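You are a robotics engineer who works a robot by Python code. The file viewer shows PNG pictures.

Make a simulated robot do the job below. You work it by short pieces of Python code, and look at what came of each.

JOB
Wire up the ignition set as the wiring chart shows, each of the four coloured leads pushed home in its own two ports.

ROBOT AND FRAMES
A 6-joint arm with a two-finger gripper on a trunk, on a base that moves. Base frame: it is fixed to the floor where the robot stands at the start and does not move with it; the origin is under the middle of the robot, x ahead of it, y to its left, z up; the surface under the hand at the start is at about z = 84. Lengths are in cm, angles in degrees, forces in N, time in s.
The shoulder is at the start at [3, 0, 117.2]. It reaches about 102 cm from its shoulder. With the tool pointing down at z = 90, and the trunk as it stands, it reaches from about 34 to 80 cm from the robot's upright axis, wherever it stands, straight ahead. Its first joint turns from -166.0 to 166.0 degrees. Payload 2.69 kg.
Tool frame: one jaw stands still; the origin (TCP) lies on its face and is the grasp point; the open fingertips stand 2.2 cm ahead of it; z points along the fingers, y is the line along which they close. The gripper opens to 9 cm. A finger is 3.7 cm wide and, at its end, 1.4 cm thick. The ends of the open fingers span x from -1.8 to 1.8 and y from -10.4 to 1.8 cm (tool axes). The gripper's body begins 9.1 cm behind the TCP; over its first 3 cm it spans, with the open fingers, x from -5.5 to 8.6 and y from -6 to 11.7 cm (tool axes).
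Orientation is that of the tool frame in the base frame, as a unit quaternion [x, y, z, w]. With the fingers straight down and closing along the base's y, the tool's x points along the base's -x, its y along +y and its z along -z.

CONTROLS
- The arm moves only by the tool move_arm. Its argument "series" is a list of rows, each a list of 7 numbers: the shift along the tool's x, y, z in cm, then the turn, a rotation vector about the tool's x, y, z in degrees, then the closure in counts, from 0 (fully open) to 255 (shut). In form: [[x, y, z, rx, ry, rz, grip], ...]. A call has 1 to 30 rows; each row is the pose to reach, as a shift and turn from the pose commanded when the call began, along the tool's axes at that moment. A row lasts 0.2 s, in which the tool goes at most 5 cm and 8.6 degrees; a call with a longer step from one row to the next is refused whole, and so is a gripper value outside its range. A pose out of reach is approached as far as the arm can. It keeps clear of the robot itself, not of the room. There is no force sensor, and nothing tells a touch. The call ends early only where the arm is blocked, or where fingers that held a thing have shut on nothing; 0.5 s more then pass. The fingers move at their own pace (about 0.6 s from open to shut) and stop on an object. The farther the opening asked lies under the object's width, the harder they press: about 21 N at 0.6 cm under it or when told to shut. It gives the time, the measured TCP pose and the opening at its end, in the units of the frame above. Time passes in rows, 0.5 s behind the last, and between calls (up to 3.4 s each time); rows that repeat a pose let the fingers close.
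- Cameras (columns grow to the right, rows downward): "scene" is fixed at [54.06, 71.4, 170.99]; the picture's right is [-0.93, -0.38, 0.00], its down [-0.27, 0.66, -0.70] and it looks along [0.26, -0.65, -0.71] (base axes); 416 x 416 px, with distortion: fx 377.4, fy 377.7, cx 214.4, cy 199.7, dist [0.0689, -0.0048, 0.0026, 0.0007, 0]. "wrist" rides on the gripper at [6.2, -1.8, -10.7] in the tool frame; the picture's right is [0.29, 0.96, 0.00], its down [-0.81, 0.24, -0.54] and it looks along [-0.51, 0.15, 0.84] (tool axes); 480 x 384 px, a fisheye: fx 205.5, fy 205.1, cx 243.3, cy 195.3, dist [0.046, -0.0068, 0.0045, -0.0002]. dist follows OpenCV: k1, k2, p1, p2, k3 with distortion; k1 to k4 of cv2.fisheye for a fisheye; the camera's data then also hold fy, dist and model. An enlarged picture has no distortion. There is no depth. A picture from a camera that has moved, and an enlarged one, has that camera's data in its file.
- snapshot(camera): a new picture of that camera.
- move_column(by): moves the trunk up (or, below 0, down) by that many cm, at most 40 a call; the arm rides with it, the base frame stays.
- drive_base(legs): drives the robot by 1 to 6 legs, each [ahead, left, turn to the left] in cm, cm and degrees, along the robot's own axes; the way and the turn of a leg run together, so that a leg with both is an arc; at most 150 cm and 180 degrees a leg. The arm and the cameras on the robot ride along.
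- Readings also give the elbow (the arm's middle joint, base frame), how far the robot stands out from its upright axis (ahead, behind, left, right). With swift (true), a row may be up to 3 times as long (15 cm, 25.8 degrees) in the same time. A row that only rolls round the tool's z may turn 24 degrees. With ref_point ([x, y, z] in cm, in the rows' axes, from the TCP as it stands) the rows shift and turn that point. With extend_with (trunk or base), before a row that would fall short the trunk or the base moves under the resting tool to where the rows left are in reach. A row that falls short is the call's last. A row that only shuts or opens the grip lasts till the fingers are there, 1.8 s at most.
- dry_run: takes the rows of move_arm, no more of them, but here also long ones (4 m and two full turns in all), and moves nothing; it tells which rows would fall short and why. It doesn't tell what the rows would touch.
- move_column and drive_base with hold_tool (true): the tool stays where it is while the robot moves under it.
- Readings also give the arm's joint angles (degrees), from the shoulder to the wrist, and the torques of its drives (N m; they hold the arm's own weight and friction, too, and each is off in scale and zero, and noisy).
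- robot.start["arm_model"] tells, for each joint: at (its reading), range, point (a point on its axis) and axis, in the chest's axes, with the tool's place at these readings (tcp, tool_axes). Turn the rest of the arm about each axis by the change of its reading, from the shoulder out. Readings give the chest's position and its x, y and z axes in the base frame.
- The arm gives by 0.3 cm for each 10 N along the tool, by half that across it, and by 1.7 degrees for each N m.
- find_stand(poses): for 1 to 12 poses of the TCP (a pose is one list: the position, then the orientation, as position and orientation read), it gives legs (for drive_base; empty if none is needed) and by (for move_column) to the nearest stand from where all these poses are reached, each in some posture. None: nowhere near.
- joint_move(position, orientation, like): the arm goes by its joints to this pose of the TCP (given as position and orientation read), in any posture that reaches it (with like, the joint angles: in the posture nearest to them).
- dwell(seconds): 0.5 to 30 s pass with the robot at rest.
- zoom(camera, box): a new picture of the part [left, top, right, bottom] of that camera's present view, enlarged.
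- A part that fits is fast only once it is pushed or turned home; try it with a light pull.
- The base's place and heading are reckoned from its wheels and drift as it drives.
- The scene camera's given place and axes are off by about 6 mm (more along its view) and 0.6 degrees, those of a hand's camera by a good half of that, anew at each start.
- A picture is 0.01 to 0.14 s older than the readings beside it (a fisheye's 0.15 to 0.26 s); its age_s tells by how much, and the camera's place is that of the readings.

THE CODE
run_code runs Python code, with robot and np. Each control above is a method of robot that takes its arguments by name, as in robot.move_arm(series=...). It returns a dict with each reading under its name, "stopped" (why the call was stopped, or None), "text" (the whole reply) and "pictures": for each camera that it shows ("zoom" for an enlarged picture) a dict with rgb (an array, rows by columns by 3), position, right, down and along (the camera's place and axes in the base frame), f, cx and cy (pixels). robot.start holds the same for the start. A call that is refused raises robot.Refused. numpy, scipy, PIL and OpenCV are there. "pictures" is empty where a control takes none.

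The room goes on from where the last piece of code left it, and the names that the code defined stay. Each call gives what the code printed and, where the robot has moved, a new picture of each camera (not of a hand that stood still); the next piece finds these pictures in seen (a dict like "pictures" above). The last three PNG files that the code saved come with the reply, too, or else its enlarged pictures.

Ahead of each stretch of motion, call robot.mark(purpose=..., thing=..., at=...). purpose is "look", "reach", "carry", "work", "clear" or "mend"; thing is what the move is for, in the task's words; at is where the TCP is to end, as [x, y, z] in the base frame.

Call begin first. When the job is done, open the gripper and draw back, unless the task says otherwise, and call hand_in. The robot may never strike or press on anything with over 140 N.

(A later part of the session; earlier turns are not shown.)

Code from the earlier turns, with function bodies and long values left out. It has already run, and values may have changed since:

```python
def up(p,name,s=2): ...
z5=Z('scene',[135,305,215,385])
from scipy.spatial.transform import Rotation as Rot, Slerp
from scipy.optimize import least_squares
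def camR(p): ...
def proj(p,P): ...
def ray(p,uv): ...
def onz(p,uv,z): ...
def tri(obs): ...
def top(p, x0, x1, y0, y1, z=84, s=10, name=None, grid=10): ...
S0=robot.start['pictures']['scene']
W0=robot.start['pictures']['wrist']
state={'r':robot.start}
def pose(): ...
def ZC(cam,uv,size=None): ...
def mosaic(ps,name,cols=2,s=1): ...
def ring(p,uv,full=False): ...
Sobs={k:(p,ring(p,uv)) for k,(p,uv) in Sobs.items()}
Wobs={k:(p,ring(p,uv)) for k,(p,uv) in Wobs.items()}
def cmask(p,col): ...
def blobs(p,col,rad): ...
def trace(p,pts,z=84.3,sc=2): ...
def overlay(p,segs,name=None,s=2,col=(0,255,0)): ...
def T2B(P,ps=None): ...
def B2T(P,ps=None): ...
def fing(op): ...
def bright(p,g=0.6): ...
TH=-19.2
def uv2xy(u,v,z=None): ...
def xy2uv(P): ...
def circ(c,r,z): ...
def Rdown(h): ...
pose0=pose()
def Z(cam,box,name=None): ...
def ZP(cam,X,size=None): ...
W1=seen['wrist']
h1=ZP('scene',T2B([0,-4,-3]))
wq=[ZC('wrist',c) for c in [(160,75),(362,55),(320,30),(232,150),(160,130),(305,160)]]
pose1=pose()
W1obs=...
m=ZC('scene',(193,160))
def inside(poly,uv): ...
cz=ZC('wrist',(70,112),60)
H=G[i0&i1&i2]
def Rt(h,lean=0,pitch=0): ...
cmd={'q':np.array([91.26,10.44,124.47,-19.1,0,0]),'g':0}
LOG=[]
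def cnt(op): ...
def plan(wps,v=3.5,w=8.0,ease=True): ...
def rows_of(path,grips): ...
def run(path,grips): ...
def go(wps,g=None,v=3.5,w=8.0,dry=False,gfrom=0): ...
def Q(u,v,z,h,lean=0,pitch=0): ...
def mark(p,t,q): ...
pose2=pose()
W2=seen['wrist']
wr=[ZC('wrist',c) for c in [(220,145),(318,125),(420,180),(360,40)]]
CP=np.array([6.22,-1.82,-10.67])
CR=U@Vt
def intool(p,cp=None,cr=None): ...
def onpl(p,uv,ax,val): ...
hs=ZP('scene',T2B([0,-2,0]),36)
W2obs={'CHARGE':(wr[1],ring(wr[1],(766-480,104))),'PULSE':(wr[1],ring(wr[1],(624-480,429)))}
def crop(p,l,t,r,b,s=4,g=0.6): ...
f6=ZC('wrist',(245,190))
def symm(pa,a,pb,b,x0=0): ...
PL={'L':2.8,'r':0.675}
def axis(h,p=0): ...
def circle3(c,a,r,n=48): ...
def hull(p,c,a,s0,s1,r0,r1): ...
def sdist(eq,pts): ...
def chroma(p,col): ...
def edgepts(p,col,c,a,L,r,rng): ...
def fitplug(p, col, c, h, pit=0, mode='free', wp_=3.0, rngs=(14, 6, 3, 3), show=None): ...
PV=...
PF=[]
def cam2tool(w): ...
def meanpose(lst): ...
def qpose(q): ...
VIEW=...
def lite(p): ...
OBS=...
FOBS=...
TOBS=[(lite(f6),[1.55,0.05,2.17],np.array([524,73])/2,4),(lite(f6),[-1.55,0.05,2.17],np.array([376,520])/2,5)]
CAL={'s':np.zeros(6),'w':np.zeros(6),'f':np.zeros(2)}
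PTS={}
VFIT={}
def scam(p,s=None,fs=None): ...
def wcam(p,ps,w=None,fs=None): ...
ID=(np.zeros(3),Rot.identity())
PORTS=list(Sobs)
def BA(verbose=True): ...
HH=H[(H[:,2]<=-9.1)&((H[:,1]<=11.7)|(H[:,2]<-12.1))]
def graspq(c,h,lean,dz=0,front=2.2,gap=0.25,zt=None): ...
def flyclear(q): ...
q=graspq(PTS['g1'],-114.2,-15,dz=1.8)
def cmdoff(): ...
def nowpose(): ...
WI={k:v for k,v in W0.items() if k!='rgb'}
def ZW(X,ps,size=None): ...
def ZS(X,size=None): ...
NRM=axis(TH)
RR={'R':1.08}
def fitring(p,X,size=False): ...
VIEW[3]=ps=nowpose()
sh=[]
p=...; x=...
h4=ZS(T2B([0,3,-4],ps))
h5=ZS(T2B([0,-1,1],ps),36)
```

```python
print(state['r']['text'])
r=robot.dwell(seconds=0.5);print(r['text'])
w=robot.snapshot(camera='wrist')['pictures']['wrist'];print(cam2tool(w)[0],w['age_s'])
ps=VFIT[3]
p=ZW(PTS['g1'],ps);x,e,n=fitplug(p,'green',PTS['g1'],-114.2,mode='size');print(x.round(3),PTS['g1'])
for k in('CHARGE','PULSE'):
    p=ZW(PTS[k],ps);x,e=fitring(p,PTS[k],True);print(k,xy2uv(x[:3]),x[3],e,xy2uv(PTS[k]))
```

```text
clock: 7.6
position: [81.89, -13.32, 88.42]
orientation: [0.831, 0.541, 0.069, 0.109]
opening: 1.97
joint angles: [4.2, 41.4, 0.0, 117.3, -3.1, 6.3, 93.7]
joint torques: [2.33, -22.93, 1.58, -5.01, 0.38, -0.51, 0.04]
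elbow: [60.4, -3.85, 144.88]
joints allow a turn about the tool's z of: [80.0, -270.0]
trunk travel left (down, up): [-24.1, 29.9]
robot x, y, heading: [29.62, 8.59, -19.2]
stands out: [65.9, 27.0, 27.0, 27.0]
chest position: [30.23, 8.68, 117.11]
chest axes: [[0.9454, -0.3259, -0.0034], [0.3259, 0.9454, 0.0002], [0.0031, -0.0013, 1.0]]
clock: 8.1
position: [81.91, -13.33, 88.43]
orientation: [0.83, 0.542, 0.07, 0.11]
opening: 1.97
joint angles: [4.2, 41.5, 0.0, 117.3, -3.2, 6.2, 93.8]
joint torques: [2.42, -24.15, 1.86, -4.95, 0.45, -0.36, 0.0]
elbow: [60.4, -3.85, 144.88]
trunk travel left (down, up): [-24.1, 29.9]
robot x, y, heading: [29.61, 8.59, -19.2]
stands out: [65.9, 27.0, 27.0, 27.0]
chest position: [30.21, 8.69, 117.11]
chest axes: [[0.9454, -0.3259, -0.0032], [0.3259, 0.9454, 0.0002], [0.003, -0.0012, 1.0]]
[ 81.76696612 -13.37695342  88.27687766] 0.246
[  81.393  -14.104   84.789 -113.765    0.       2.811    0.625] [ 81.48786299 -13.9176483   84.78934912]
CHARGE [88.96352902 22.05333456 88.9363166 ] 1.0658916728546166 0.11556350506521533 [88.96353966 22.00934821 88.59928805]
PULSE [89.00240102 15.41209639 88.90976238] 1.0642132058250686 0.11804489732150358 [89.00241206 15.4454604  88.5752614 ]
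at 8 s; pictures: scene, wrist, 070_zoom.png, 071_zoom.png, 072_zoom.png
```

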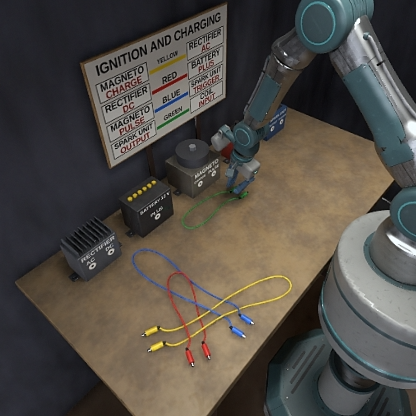

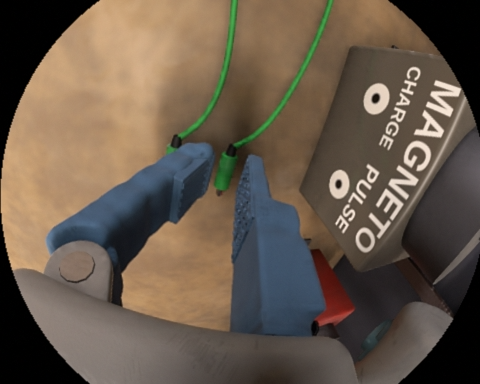

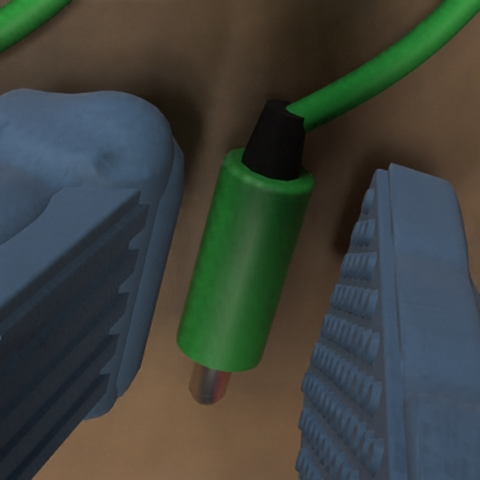

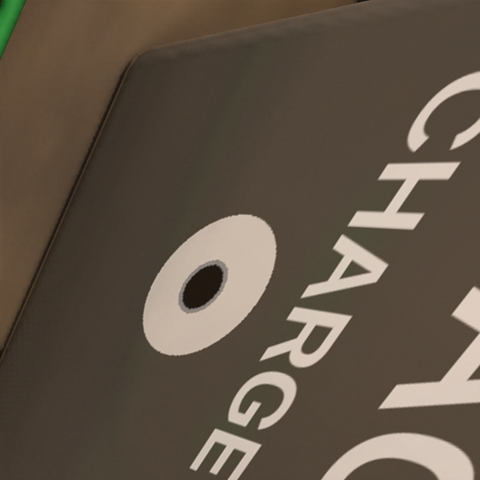

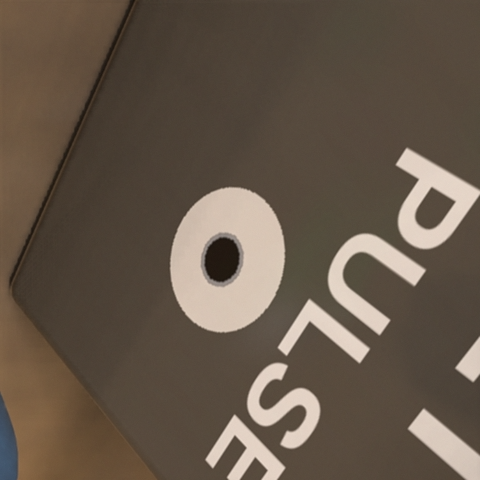

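```python
import inspect
VSIG={0:[1,1,.12,.15,.15,1],1:[.5,.5,.12,.2,.2,.6],2:[.5,.7,.8,.5,.5,2]}
VIEW['1s']=VIEW[1];VIEW['2s']=VIEW[2]
FOBS[:]=[(str(o[0])+'s',)+o[1:4]+(3,) for o in FOBS]
def BA(verbose=True):
    names=sorted({o[0] for o in OBS});vs=list(VIEW)
    for k in names:
        if k not in PTS:
            o=[o for o in OBS if o[0]==k][0];PTS[k]=onz(scam(o[2]) if o[1]=='S' else wcam(o[2],VIEW[o[1]]),o[3],88.5 if k in PORTS else 99 if k=='nut' else 84.9)
    d0=[np.r_[VFIT[v][0]-VIEW[v][0],(VFIT[v][1]*VIEW[v][1].inv()).as_rotvec(degrees=True)] if v in VFIT else np.zeros(6) for v in vs]
    x0=np.r_[CAL['s'],CAL['w'],CAL['f'],CAL['zp'],RR['R'],PL['r'],np.concatenate(d0),np.concatenate([PTS[k] for k in names])];N0=17
    def unpack(x):
        dv=x[N0:N0+6*len(vs)].reshape(-1,6);P=dict(zip(names,x[N0+6*len(vs):].reshape(-1,3)))
        V={v:(VIEW[v][0]+d[:3],Rot.from_rotvec(d[3:],degrees=True)*VIEW[v][1]) for v,d in zip(vs,dv)}
        return dv,P,V
    def f(x):
        dv,P,V=unpack(x);u={'f':1}
        C={v:wcam(u,V[v],x[6:12],x[13]) for v in vs};C['S']=scam(u,x[:6],x[12]);C['T']=wcam(u,ID,x[6:12],x[13])
        C={k:(c['position'],camR(c),c['f']) for k,c in C.items()}
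        def pj(v,p,X):
            o,M,fs=C[v];c=M@(X-o);return np.array([p['f']*fs*c[0]/c[2]+p['cx'],p['f']*fs*c[1]/c[2]+p['cy']])
        e=[(pj(v,p,P[k])-uv)/s for k,v,p,uv,s in OBS]
        e+=[(pj('S',p,T2B(X,V[v]))-uv)/s for v,p,X,uv,s in FOBS]
        e+=[(pj('T',p,np.array(X))-uv)/s for p,X,uv,s in TOBS]
        e.append([(np.linalg.norm(P[k]-C[v][0])/(ratio*(x[15] if k in PORTS else x[16]))-1)/s for k,v,ratio,s in DOBS])
        e+=[x[:3]/1.2,x[3:6]/.8,x[6:9]/.3,x[9:12]/.35,x[12:14]/.2]
        for v,d in zip(vs,dv): e.append(d/VSIG.get(v,[.1,.1,.1,.15,.15,.15]))
        e.append([(P[k][2]-x[14])/.03 for k in names if k not in PORTS and k!='nut'])
        return np.concatenate(e)
    s=least_squares(f,x0,loss='soft_l1',f_scale=2,max_nfev=12);x=s.x;dv,P,V=unpack(x)
    sd=np.sqrt(np.diag(np.linalg.inv(s.jac.T@s.jac)))
    CAL.update(s=x[:6],w=x[6:12],f=x[12:14],zp=x[14]);PTS.update(P);VFIT.update(V);RR['R']=x[15];PL['r']=x[16]
    print('scene',x[:6].round(2),'wrist',x[6:12].round(2),sd[6:12].round(2),'f',x[12:14].round(2),'zp,R,r',x[14:17].round(3),sd[14:17].round(3),'rms',np.sqrt(np.mean(s.fun**2)).round(2))
    if verbose:
        for v,d in zip(vs,dv): print(v,d.round(2))
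        for k in names: print(k,xy2uv(P[k]).round(2))
    n=len(OBS+FOBS+TOBS)
    for i,o in enumerate(OBS+FOBS+TOBS):
        if abs(s.fun[2*i:2*i+2]).max()>2: print('out',i,o[0],o[1],s.fun[2*i:2*i+2].round(1))
    print('dres',s.fun[2*n:2*n+len(DOBS)].round(1))
DOBS=[]
OBS[:]=[o for o in OBS if o[1]!=3]
state['r']=r;VIEW[3]=ps=nowpose();VFIT.pop(3)
def addring(k,v,p,sig=1.0,ds=0.002):
    x,e=fitring(p,PTS[k]);OBS.append((k,v,lite(p),proj(p,x[:3])[0],sig));DOBS.append((k,v,np.linalg.norm(x[:3]-p['position'])/x[3],ds));return x[:3],e
p=ZW(PTS['g1'],ps);x,e,n=fitplug(p,'green',PTS['g1'],-114.2,mode='size');print(x.round(3),x[5]/x[6])
OBS.append(('g1',3,lite(p),proj(p,x[:3])[0],1.0));DOBS.append(('g1',3,np.linalg.norm(x[:3]-p['position'])/x[6],.004))
x=PF[8];DOBS.append(('g1',2,np.linalg.norm(x[:3]-wr[0]['position'])/x[6],.006))
for k in('CHARGE','PULSE'):
    print(addring(k,3,ZW(PTS[k],ps)))
    OBS[:]=[o for o in OBS if (o[0],o[1])!=(k,2)];addring(k,2,wcam(wr[1],VFIT[2]),.8,.003)
for k in PORTS:
    p=scam(Sobs[k][0]);x,e=fitring(p,PTS[k],True);DOBS.append((k,'S',np.linalg.norm(x[:3]-p['position'])/x[3],.01))
BA()
h5=ZS(T2B([0,-1,1],VFIT[3]),36);overlay(bright(h5),[T2B([[1.55,.05,2.2]],VFIT[3]),T2B([[-1.55,.05,2.2]],VFIT[3])],'b.png')
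print(B2T(PTS['g1'],VFIT[3]))
```

```text
[  81.405  -13.854   84.789 -113.711    0.       2.714    0.603] 4.497816292525253
(array([91.45447154, -8.50317932, 88.3015432 ]), np.float64(0.12902348188991433))
(array([ 89.30315275, -14.89228991,  88.25211275]), np.float64(0.12692924949580128))
scene [-0.53  0.58  0.06 -0.13 -0.22 -0.05] wrist [ 0.03  0.13 -0.07  0.3   0.12 -0.08] [0.09 0.06 0.18 0.15 0.16 0.28] f [0.04 0.17] zp,R,r [84.657  1.055  0.612] [0.215 0.005 0.006] rms 0.36
0 [ 0.23  0.28 -0.08 -0.03  0.05  0.57]
1 [-0.04 -0.12 -0.03 -0.13 -0.03 -0.03]
2 [-0.07 -0.08  0.02  0.04 -0.14  0.04]
3 [ 0.    0.01  0.08 -0.   -0.02 -0.01]
1s [ 0.04  0.04 -0.02  0.   -0.   -0.  ]
2s [-0.03 -0.06  0.05 -0.    0.    0.  ]
AC [88.85 63.41 88.44]
CHARGE [88.96 21.98 88.56]
DC [88.86 57.44 88.45]
INPUT [89.06 -1.23 88.52]
OUTPUT [ 89.   -17.92  88.69]
PLUS [88.96 40.52 88.42]
PULSE [89.   15.39 88.51]
TRIGGER [ 89.08 -24.    88.62]
b1 [50.19 51.04 84.66]
b2 [50.62 47.18 84.66]
g1 [81.52 13.59 84.65]
g2 [77.53 13.9  84.65]
nut [94.9  18.81 98.76]
r1 [54.63 62.73 84.65]
r2 [52.86 59.22 84.66]
y1 [65.75 64.32 84.66]
y2 [62.06 65.92 84.66]
dres [-0.7  1.  -0.   0.  -0.1  0.3  0.2 -0.3 -0.2 -0.2 -0.2  0.   0.4  0.2]
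[-0.7494952  -1.08589939  3.60673934]
at 8 s; pictures: b.png
```

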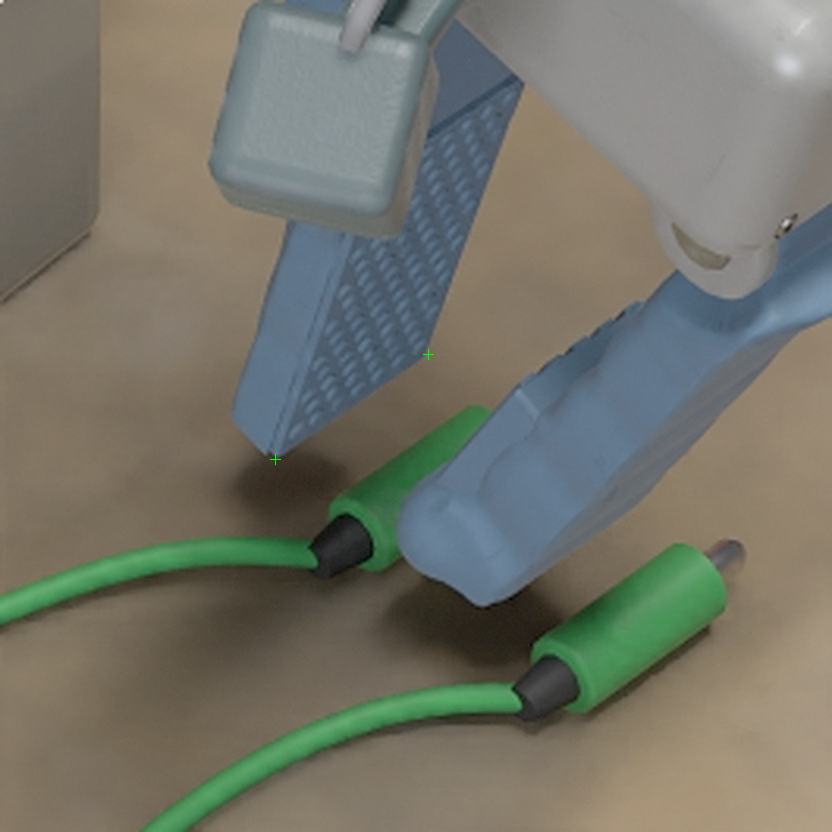

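```python
PL['L']=4.48*PL['r']
FOBS+=[(3,lite(h5),[1.55,0.05,2.2],np.array([277,456])/2,2),(3,lite(h5),[-1.55,0.05,2.2],np.array([427,351])/2,2)]
def settle():
    r=robot.dwell(seconds=0.5);state['r']=r
    w=robot.snapshot(camera='wrist')['pictures']['wrist'];LOG[-1]=(cmd['q'].copy(),r,{k:v for k,v in w.items() if k!='rgb'});return r
def grip(g): return run([cmd['q']],[g])
q=graspq(PTS['g1'],-113.9,-15);q[:3]+=cmd['q'][:3]-VFIT[3][0];print(q-cmd['q'])
r=go([q],v=1.2);print(r['joint torques'])
r=grip(255);print(r['joint torques'])
ps=nowpose()
def inhand(col,c0=(-0.85,-0.6,1.35),show=None,wp_=0.3):
    p=wcam(ZC('wrist',(232,203)),ID);x,e,n=fitplug(p,col,c0,180,wp_=wp_,show=show,rngs=(20,10,5,3))
    print('in hand',x[:5].round(2),round(e,2),n);return x,p
sh=[];x,p=inhand('green',show=sh);sh.append(bright(ZS(T2B([0,-1,1],ps),36))['rgb']);mosaic(sh,'a.png',s=1.5)
```

```text
[ 0.35567973 -0.08179266 -2.21432474  0.3         0.          0.        ]
t 8.9 cmd [  82.62  -13.37   85.94 -113.9   -15.      0.  ] err [-0.32 -0.04  0.31] [ 0.34 -0.18 -0.31] open 1.92 j [4.1, 44.6, 0.0, 115.8, -4.3, 4.7, 94.9]
[1.17, -22.4, 1.69, -4.49, 0.46, -0.5, 0.05]
t 9.7 cmd [  82.62  -13.37   85.94 -113.9   -15.      0.  ] err [-0.22 -0.01  0.11] [ 0.28 -0.08 -0.3 ] open 0.72 j [4.1, 44.7, 0.0, 115.6, -3.6, 4.8, 94.2]
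[2.11, -23.12, 0.94, -3.52, 0.37, -0.55, 0.0]
in hand [ -0.89  -0.6    1.48 180.09   0.32] 0.33 49
at 10 s; pictures: scene, wrist, a.png
```

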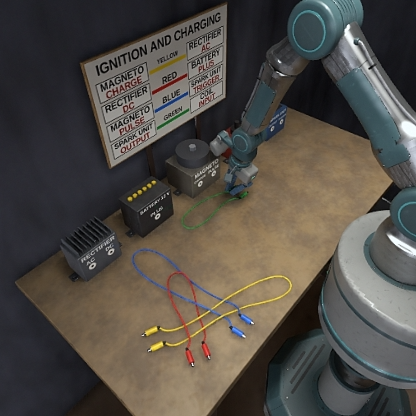

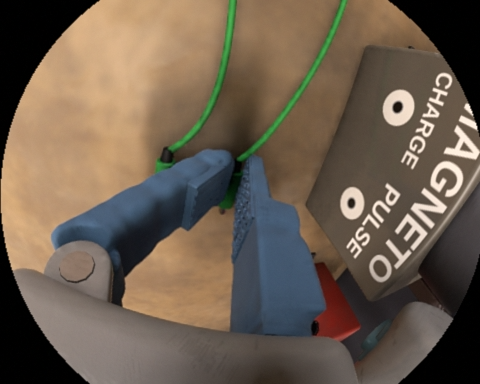

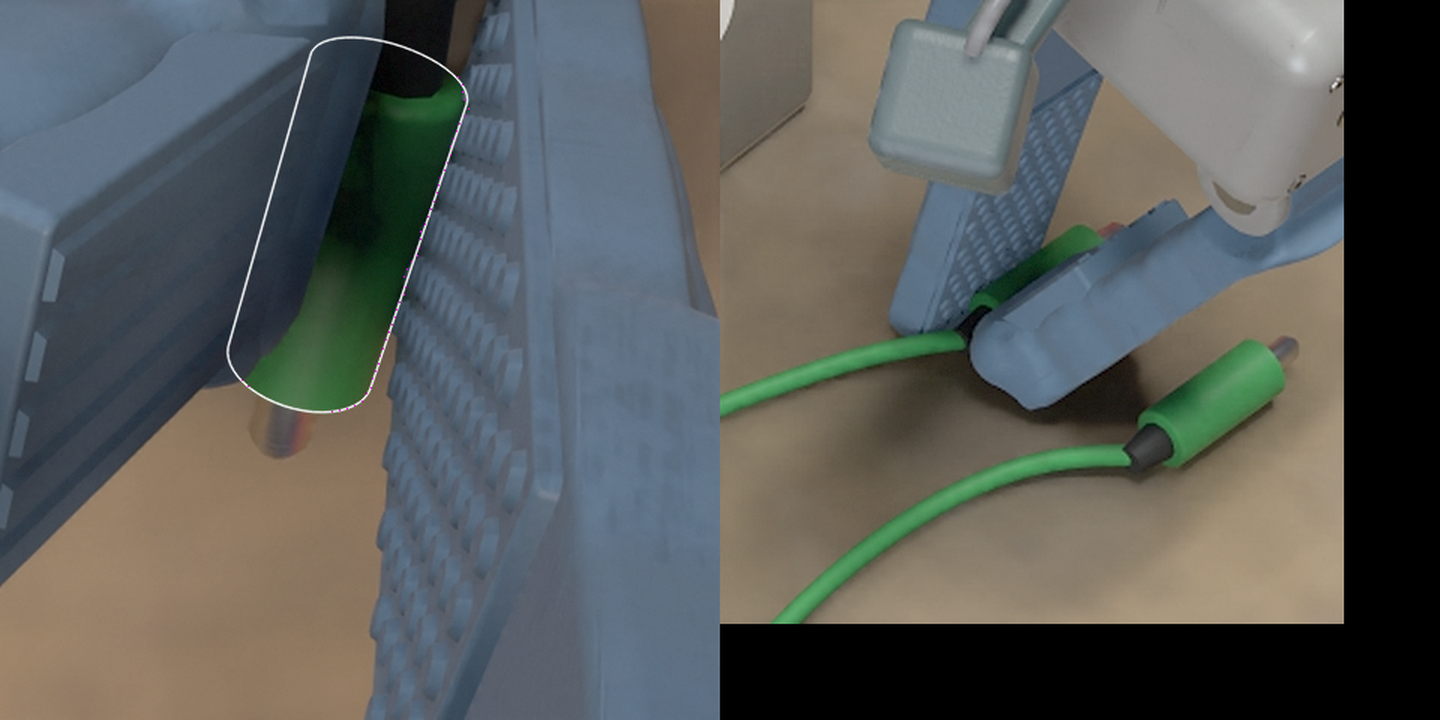

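```python
VIEW[4]=ps
for k in('CHARGE','PULSE'): print(addring(k,4,ZW(PTS[k],ps)))
BA(False);print('plug',xy2uv(T2B(x[:3],VFIT[4])),'tcp',VFIT[4][0],cmd['q'])
qg1=cmd['q'].copy()
mark('carry','green lead',PTS['INPUT']-2.2*NRM+[0,0,1.5])
q=cmd['q'].copy();q[:3]+=uv2xy(-0.5,0,3.5)
r=go([q],v=1.8);settle();ps=nowpose()
sh=[];x,p=inhand('green',show=sh);sh.append(bright(ZS(T2B([0,-1,1],ps),36))['rgb']);mosaic(sh,'a.png',s=1.5);print(state['r']['opening'])
```

```text
(array([91.17189301, -8.46838785, 88.44766821]), np.float64(0.12246822826653196))
(array([ 89.06403582, -14.71849076,  88.41095172]), np.float64(0.12951483055347482))
scene [-0.71  0.84  0.23 -0.13 -0.22 -0.01] wrist [ 0.01  0.15 -0.    0.33  0.1  -0.05] [0.09 0.06 0.14 0.15 0.16 0.27] f [0.05 0.12] zp,R,r [84.443  1.06   0.616] [0.161 0.004 0.005] rms 0.34
dres [-0.6  0.9 -0.1  0.1 -0.1  0.3  0.3 -0.3 -0.2 -0.2 -0.2  0.1  0.5  0.1  0.  -0.1]
plug [81.90973612 13.49514975 84.56023768] tcp [ 82.33504534 -13.46089312  86.14037265] [  82.62222082  -13.36913728   85.94249006 -113.9         -15.            0.        ]
t 11.0 cmd [  82.15  -13.2    89.44 -113.9   -15.      0.  ] err [-0.23 -0.12  0.01] [ 0.34 -0.18 -0.31] open 0.72 j [4.1, 39.9, 0.0, 117.2, -2.3, 8.1, 92.9]
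in hand [ -0.87  -0.6    1.48 180.14   0.67] 0.36 50
0.72
at 12 s; pictures: scene, wrist, a.png
```

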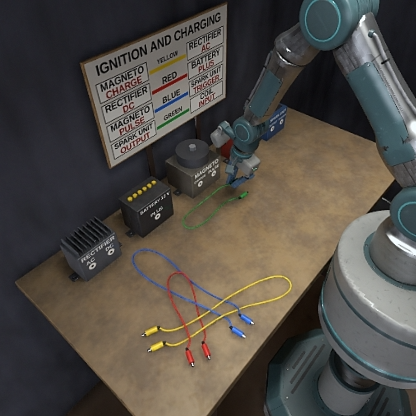

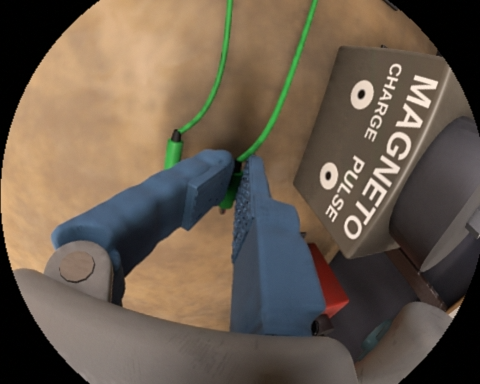

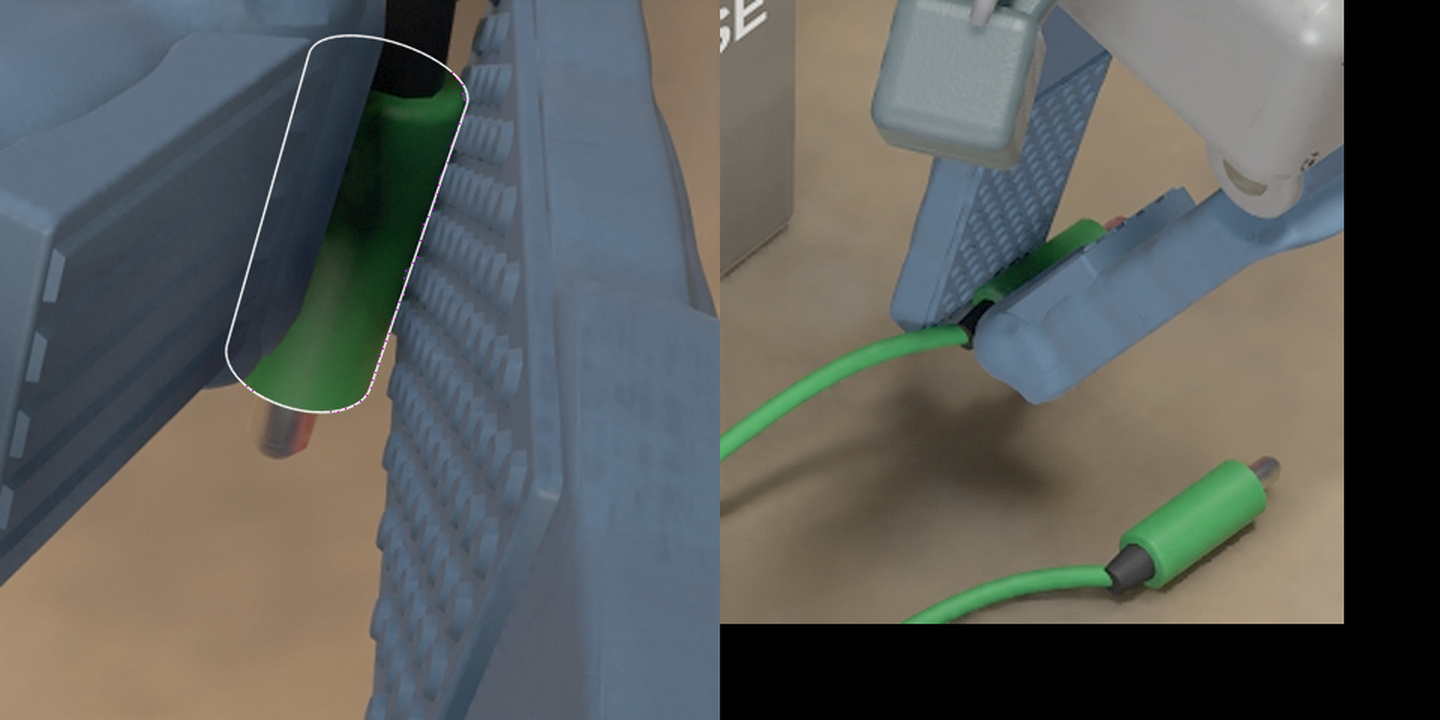

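```python
PL['L']=4.48*PL['r'];PL['pin']=0.95
def frontT(x): return x[:3]+axis(x[3],x[4])*PL['L']/2
def portq(X,x,gap,lean=0,pitch=0,h=TH):
    R=Rt(h,lean,pitch);return np.r_[X-NRM*gap-R.apply(frontT(x)),h,lean,pitch]
def tocmd(q):
    q=q.copy();q[:3]-=np.median(cmdoff(),0)[:3];return q
xh=x.copy();q=tocmd(portq(PTS['INPUT'],xh,2.2))
r=go([Q(81.5,9,92,-75,-8),Q(82.5,1.5,91,-30,-1),q]);settle();VIEW[5]=ps=nowpose()
sh=[];xh,p=inhand('green',show=sh)
p=ZW(PTS['INPUT'],ps);X,e=addring('INPUT',5,p);print(xy2uv(X),e,'in tool',B2T(X,ps),'front',frontT(xh));sh.append(bright(p)['rgb'])
sh.append(bright(ZS(T2B([-2,-1,1],ps),36))['rgb']);sh.append(bright(ZS(T2B([-2,0,-4],ps)))['rgb']);mosaic(sh,'a.png',s=1.2);print(state['r']['opening'])
```

```text
t 15.1 cmd [ 80.04 -28.52  89.66 -19.2    0.     0.  ] err [-0.37 -0.1   0.12] [ 0.15  0.21 -0.2 ] open 0.72 j [18.8, 48.8, 0.0, 93.4, -0.1, 37.8, -18.7]
in hand [ -0.98  -0.58   1.65 180.45   0.31] 0.59 37
[89.12714659 -1.38316493 88.3756829 ] 0.11607201587145272 in tool [-4.47254363 -0.52814089  1.35339683] front [-2.36491019 -0.58953007  1.65915269]
0.72
at 16 s; pictures: scene, wrist, a.png
```

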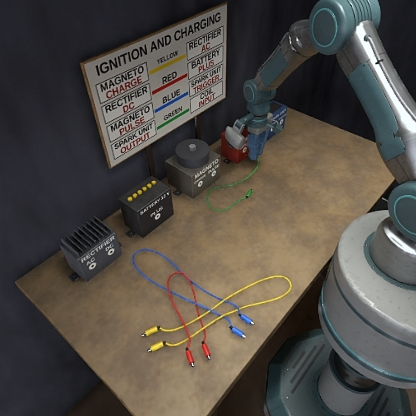

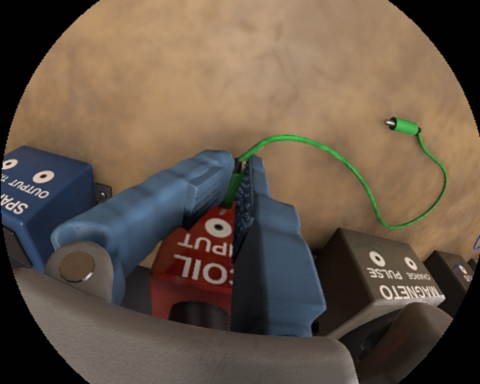

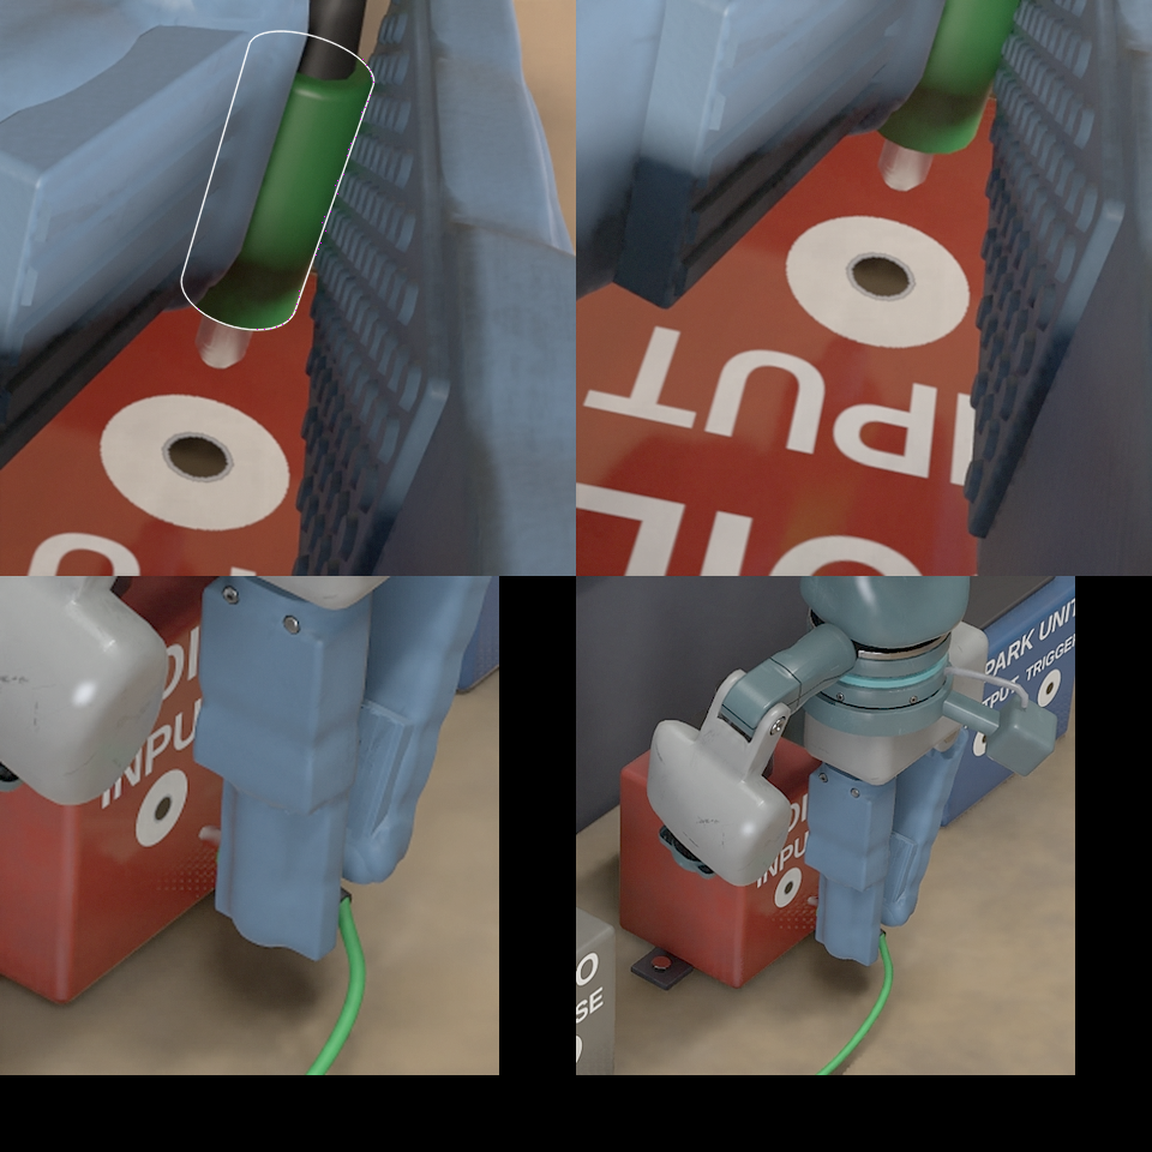

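```python
for k in ('PULSE','CHARGE','OUTPUT'):
    try: p=ZW(PTS[k],ps);X,e=fitring(p,PTS[k]);print(k,xy2uv(X[:3]),e,p['f'])
    except Exception as ex: print(k,ex);continue
    if e<0.3: addring(k,5,p,1.0,.006)
BA();ps=VFIT[5]
def plugsegs(c,a,ext=0):
    L,r=PL['L'],PL['r'];S=[circle3(c+a*s,a,rr) for s,rr in[(-L/2,r),(L/2,r),(L/2,.27),(L/2+PL['pin']-.27,.27)]];S=[np.r_[s,s[:1]] for s in S]
    S.append(np.array([c+a*(L/2+PL['pin'])]))
    if ext: S.append(np.array([c+a*L/2,c+a*(L/2+ext)]))
    return S
def sub(p,X,half,s):
    c=proj(p,X)[0].round().astype(int);h,w=p['rgb'].shape[:2];l=int(np.clip(c[0]-half,0,w-2*half));t=int(np.clip(c[1]-half,0,h-2*half))
    q=dict(p);q['rgb']=p['rgb'][t:t+2*half,l:l+2*half];q['cx']=p['cx']-l;q['cy']=p['cy']-t;return q
xa=np.array([-0.88,-0.6,1.48,180,0]);c=T2B(xa[:3],ps);a=ps[1].apply(axis(180))
sA=ZS(c+a*2.5,36);wA=ZW(c+a*2,ps)
mosaic([overlay(bright(sub(sA,c+a*2.5,60,0)),plugsegs(c,a)+[PTS['INPUT'][None]],s=6),overlay(bright(sub(wA,c+a*2,120,0)),plugsegs(c,a)+[PTS['INPUT'][None]],s=3),overlay(bright(sub(sA,c+a*2.5,60,0)),[],s=6),overlay(bright(sub(sA,c-a*2,60,0)),[circle3(c-a*(PL['L']/2+.8),a,.28)],s=6)],'a.png')
print(B2T(PTS['INPUT'],ps))
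# pin and relief size from a side view
x=PF[6];c=x[:3];a=axis(x[3]);overlay(sub(z5,c,75,0),plugsegs(c,a)+[circle3(c-a*(PL['L']/2+.8),a,.28)],'b.png',s=6)
```

```text
PULSE [89.02668212 15.2183323  88.45572425] 0.24822318922869993 681.8040263721433
CHARGE [88.96630455 21.67679414 88.50822013] 0.38094970338828515 496.38536897989525
OUTPUT [ 88.91930476 -18.04902509  88.62082628] 0.5147696252565951 206.5435692225744
scene [-0.69  0.84  0.24 -0.13 -0.21 -0.02] wrist [-0.    0.15  0.    0.35  0.11 -0.07] [0.07 0.05 0.12 0.14 0.16 0.24] f [0.06 0.12] zp,R,r [84.435  1.06   0.616] [0.129 0.004 0.005] rms 0.33
0 [ 0.07  0.32 -0.06 -0.01  0.03  0.6 ]
1 [-0.04 -0.11  0.02 -0.09 -0.03 -0.  ]
2 [-0.1  -0.09 -0.01  0.02 -0.15  0.11]
3 [-0.02 -0.    0.02 -0.02 -0.01  0.01]
1s [ 0.05  0.05 -0.03  0.   -0.01 -0.  ]
2s [-0.06 -0.04  0.02 -0.    0.    0.  ]
4 [ 0.04 -0.03  0.03  0.02 -0.01 -0.02]
5 [-0.    0.01 -0.02 -0.03  0.02  0.02]
AC [88.9  63.53 88.24]
CHARGE [89.02 21.93 88.38]
DC [88.92 57.53 88.25]
INPUT [89.13 -1.37 88.34]
OUTPUT [ 89.11 -18.16  88.49]
PLUS [89.02 40.54 88.23]
PULSE [89.07 15.31 88.34]
TRIGGER [ 89.12 -24.16  88.5 ]
b1 [50.08 51.08 84.43]
b2 [50.51 47.21 84.44]
g1 [81.56 13.48 84.43]
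g2 [77.56 13.79 84.43]
nut [94.99 18.76 98.64]
r1 [54.53 62.82 84.43]
r2 [52.76 59.3  84.44]
y1 [65.71 64.44 84.44]
y2 [61.99 66.03 84.44]
dres [-0.6  0.9 -0.1  0.  -0.1  0.3  0.2 -0.3 -0.3 -0.3 -0.2 -0.   0.4  0.1  0.  -0.1 -0.1  0.8]
[-4.4826324  -0.52190528  1.36902349]
at 16 s; pictures: a.png, b.png
```

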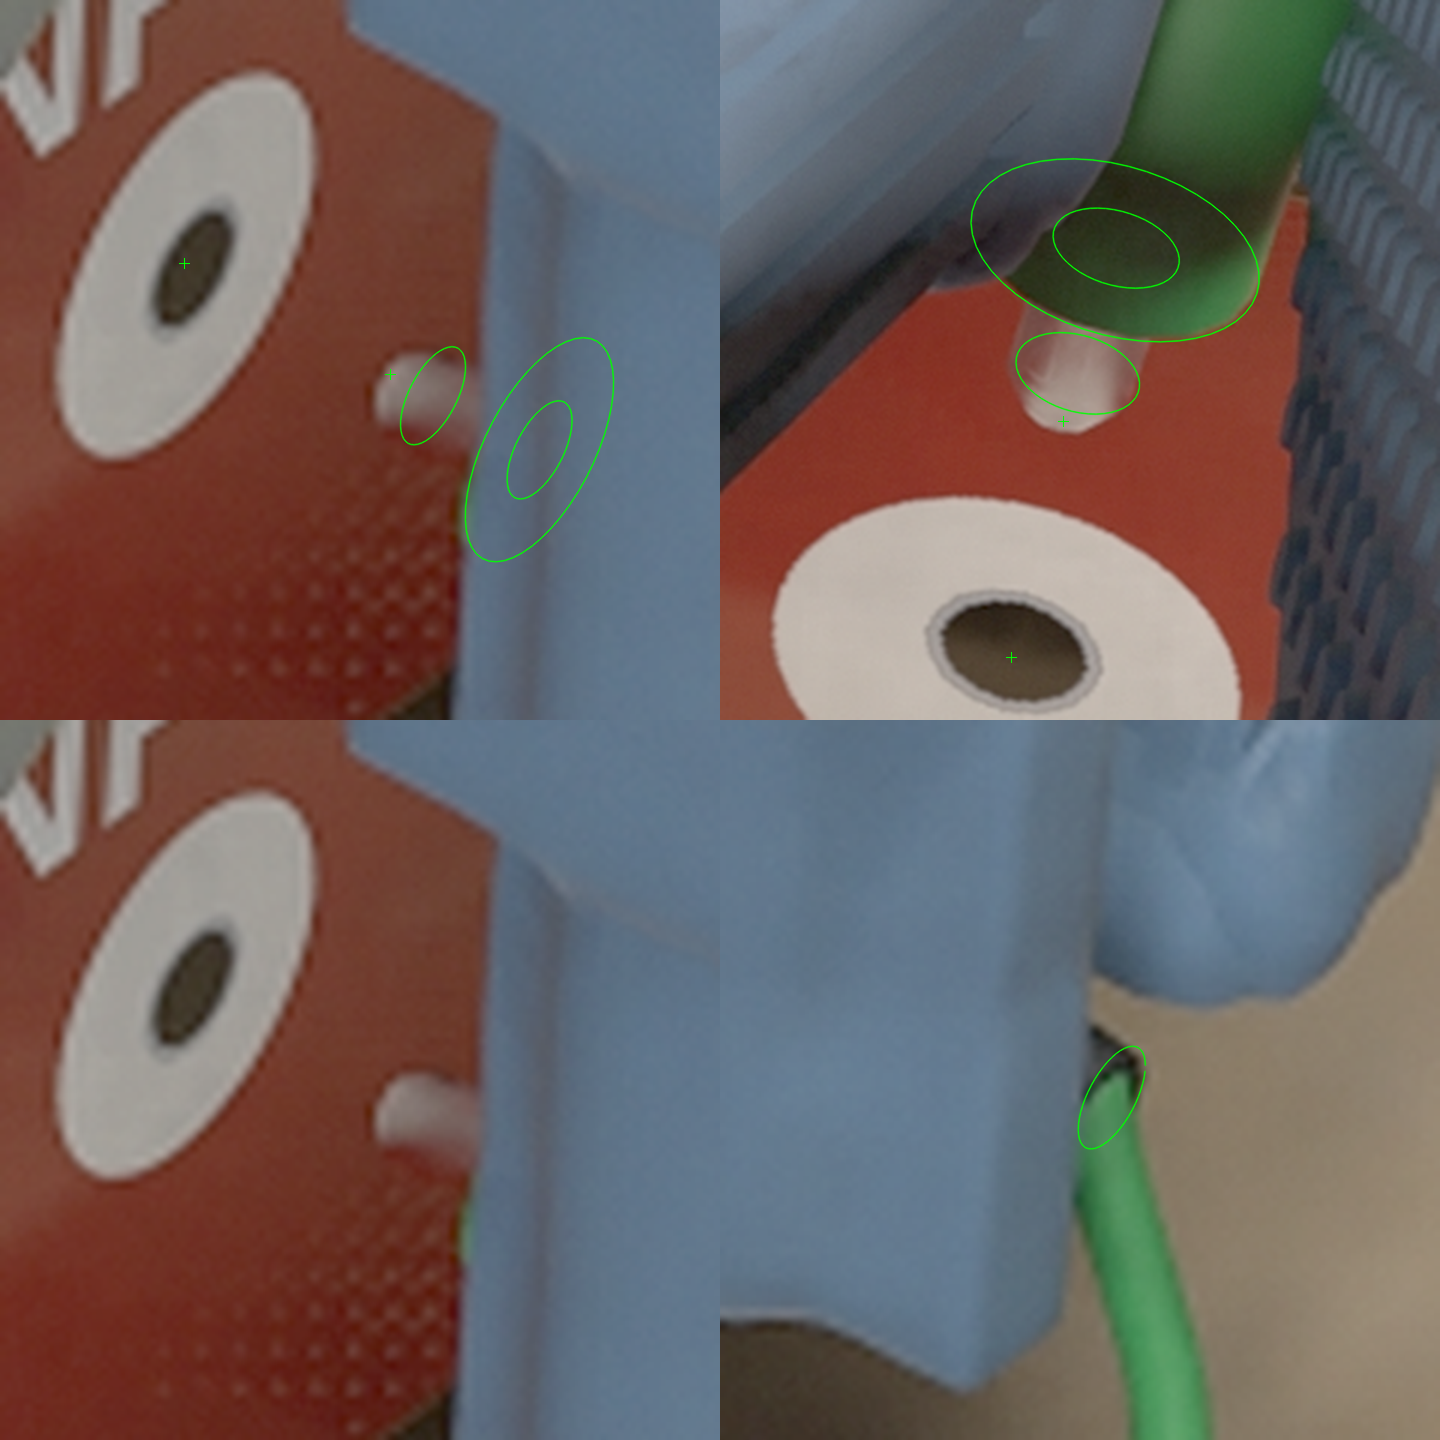

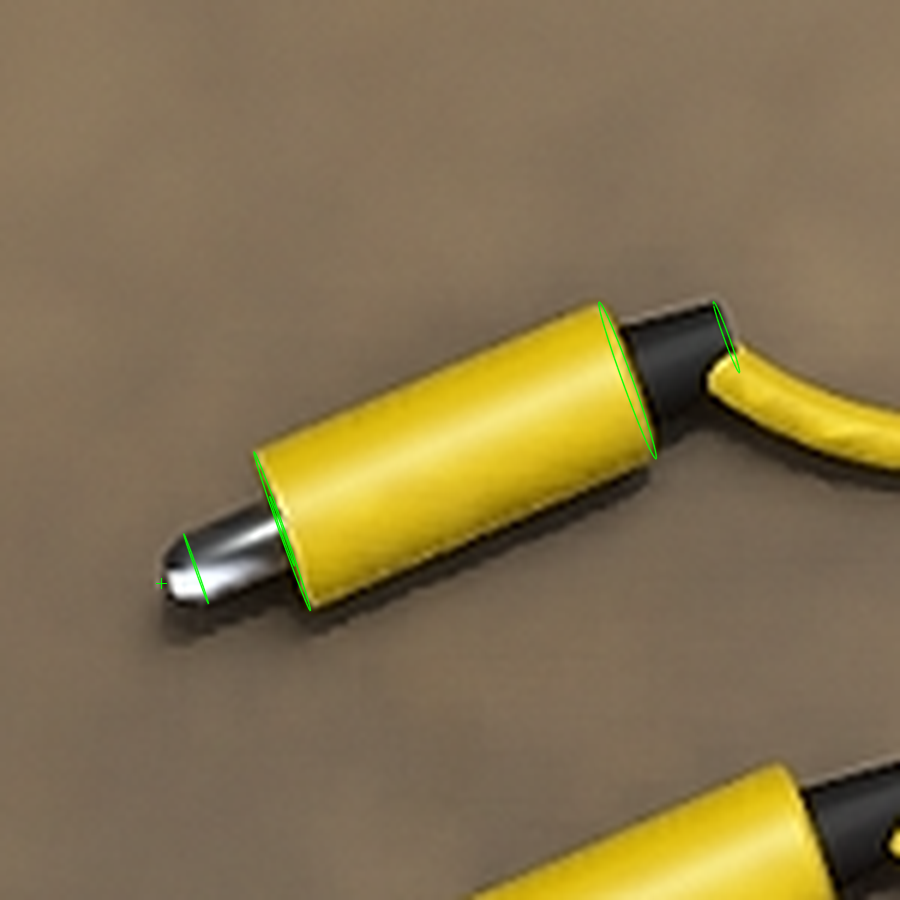

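```python
c=T2B(xa[:3],ps);a=ps[1].apply(axis(180))
X,res=tri([(sub(sA,c+a*2.5,60,0),(np.array([419,399])+.5)/6-.5),(sub(wA,c+a*2,120,0),(np.array([1075-720,371])+.5)/3-.5)]);print(B2T(X,ps),res)
def shift(dT,q=None):
    q=cmd['q'].copy() if q is None else q.copy();q[:3]+=Rt(*q[3:]).apply(dT);return q
Pt=B2T(PTS['INPUT'],ps);F=np.array([-2.29,-0.6,1.52]);d=Pt-F;print(d)
qhome=shift(d);mark('work','green lead',qhome)
r=run([shift([-0.5,d[1],d[2]]),shift([-1.0,d[1],d[2]]),shift([-1.35,d[1],d[2]])],[255]*3);r=settle();print(r['joint torques'])
def look(port,xa,name='a.png'):
    ps=nowpose();c=T2B(xa[:3],ps);a=ps[1].apply(axis(xa[3],xa[4]))
    sA=ZS(PTS[port],36);wA=ZW(c+a*1.0,ps)
    mosaic([overlay(bright(sub(sA,PTS[port]-NRM*1.5,120,0)),[],s=4),overlay(bright(wA),plugsegs(c,a)[:2],s=2)],name);return sA,wA
look('INPUT',xa)
```

```text
[-3.00511262 -0.60565356  1.54886487] [0.01 0.01]
[-2.1926324   0.07809472 -0.15097651]
t 16.8 cmd [ 81.34 -28.89  89.81 -19.2    0.     0.  ] err [-0.49 -0.1   0.06] [ 0.19  0.43 -0.31] open 0.72 j [18.4, 49.8, 0.0, 90.7, -0.2, 39.5, -18.3]
[3.23, -28.38, 2.17, -7.73, 0.11, -0.21, 0.0]
at 17 s; pictures: scene, wrist, a.png
```

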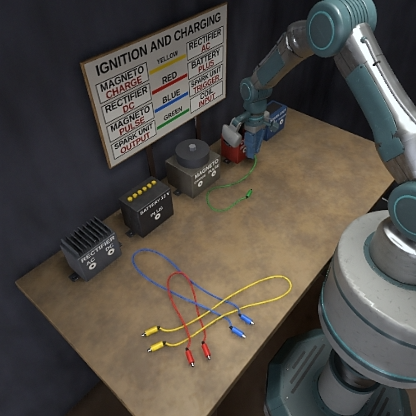

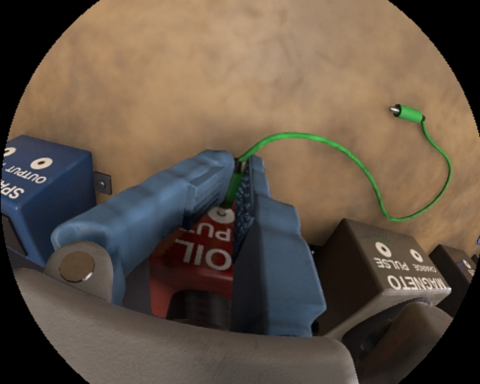

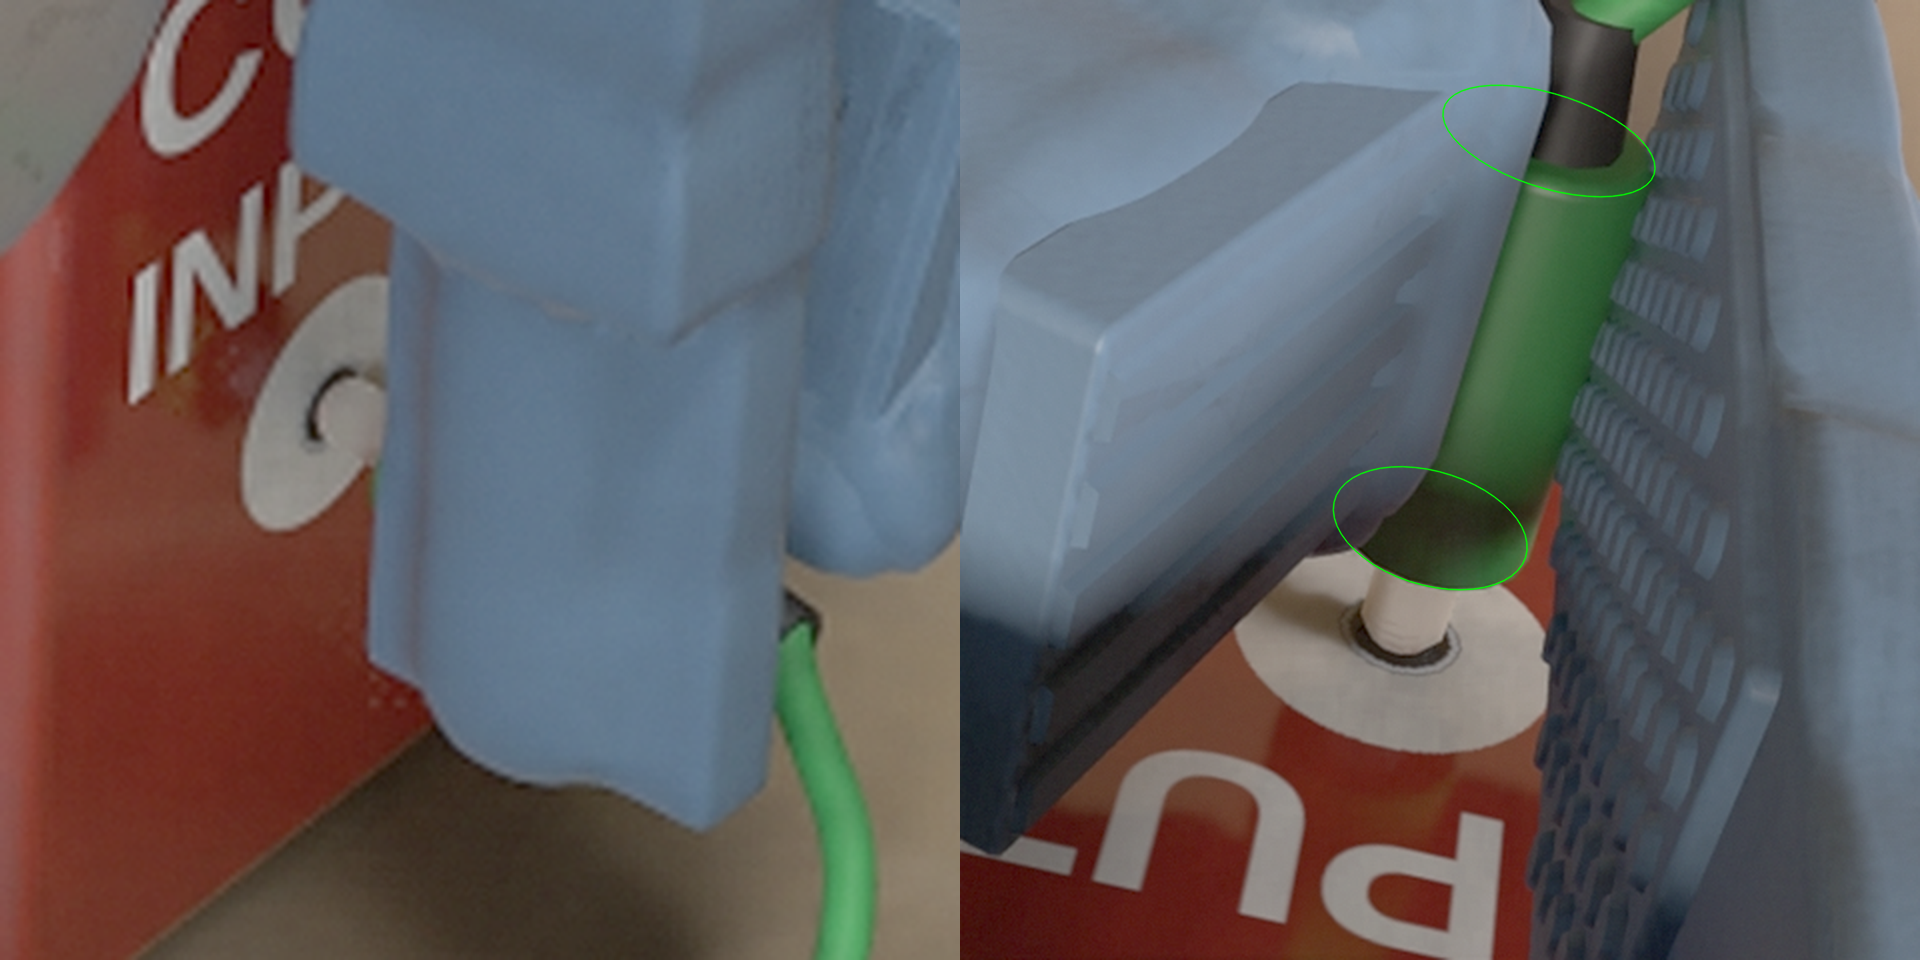

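```python
r=run([shift([-0.45,0,-0.03]),shift([-0.9,0,-0.03]),shift([-1.3,0,-0.03])],[255]*3);r=settle();print(r['joint torques'])
sA,wA=look('INPUT',xa)
```

```text
t 18.4 cmd [ 82.57 -29.32  89.84 -19.2    0.     0.  ] err [-0.78 -0.02  0.07] [0.   0.7  0.03] open 0.72 j [18.0, 51.2, 0.0, 87.9, -0.4, 41.5, -17.5]
[-0.04, -30.81, 1.23, -12.76, 0.95, -2.73, -0.15]
at 19 s; pictures: scene, wrist, a.png
```

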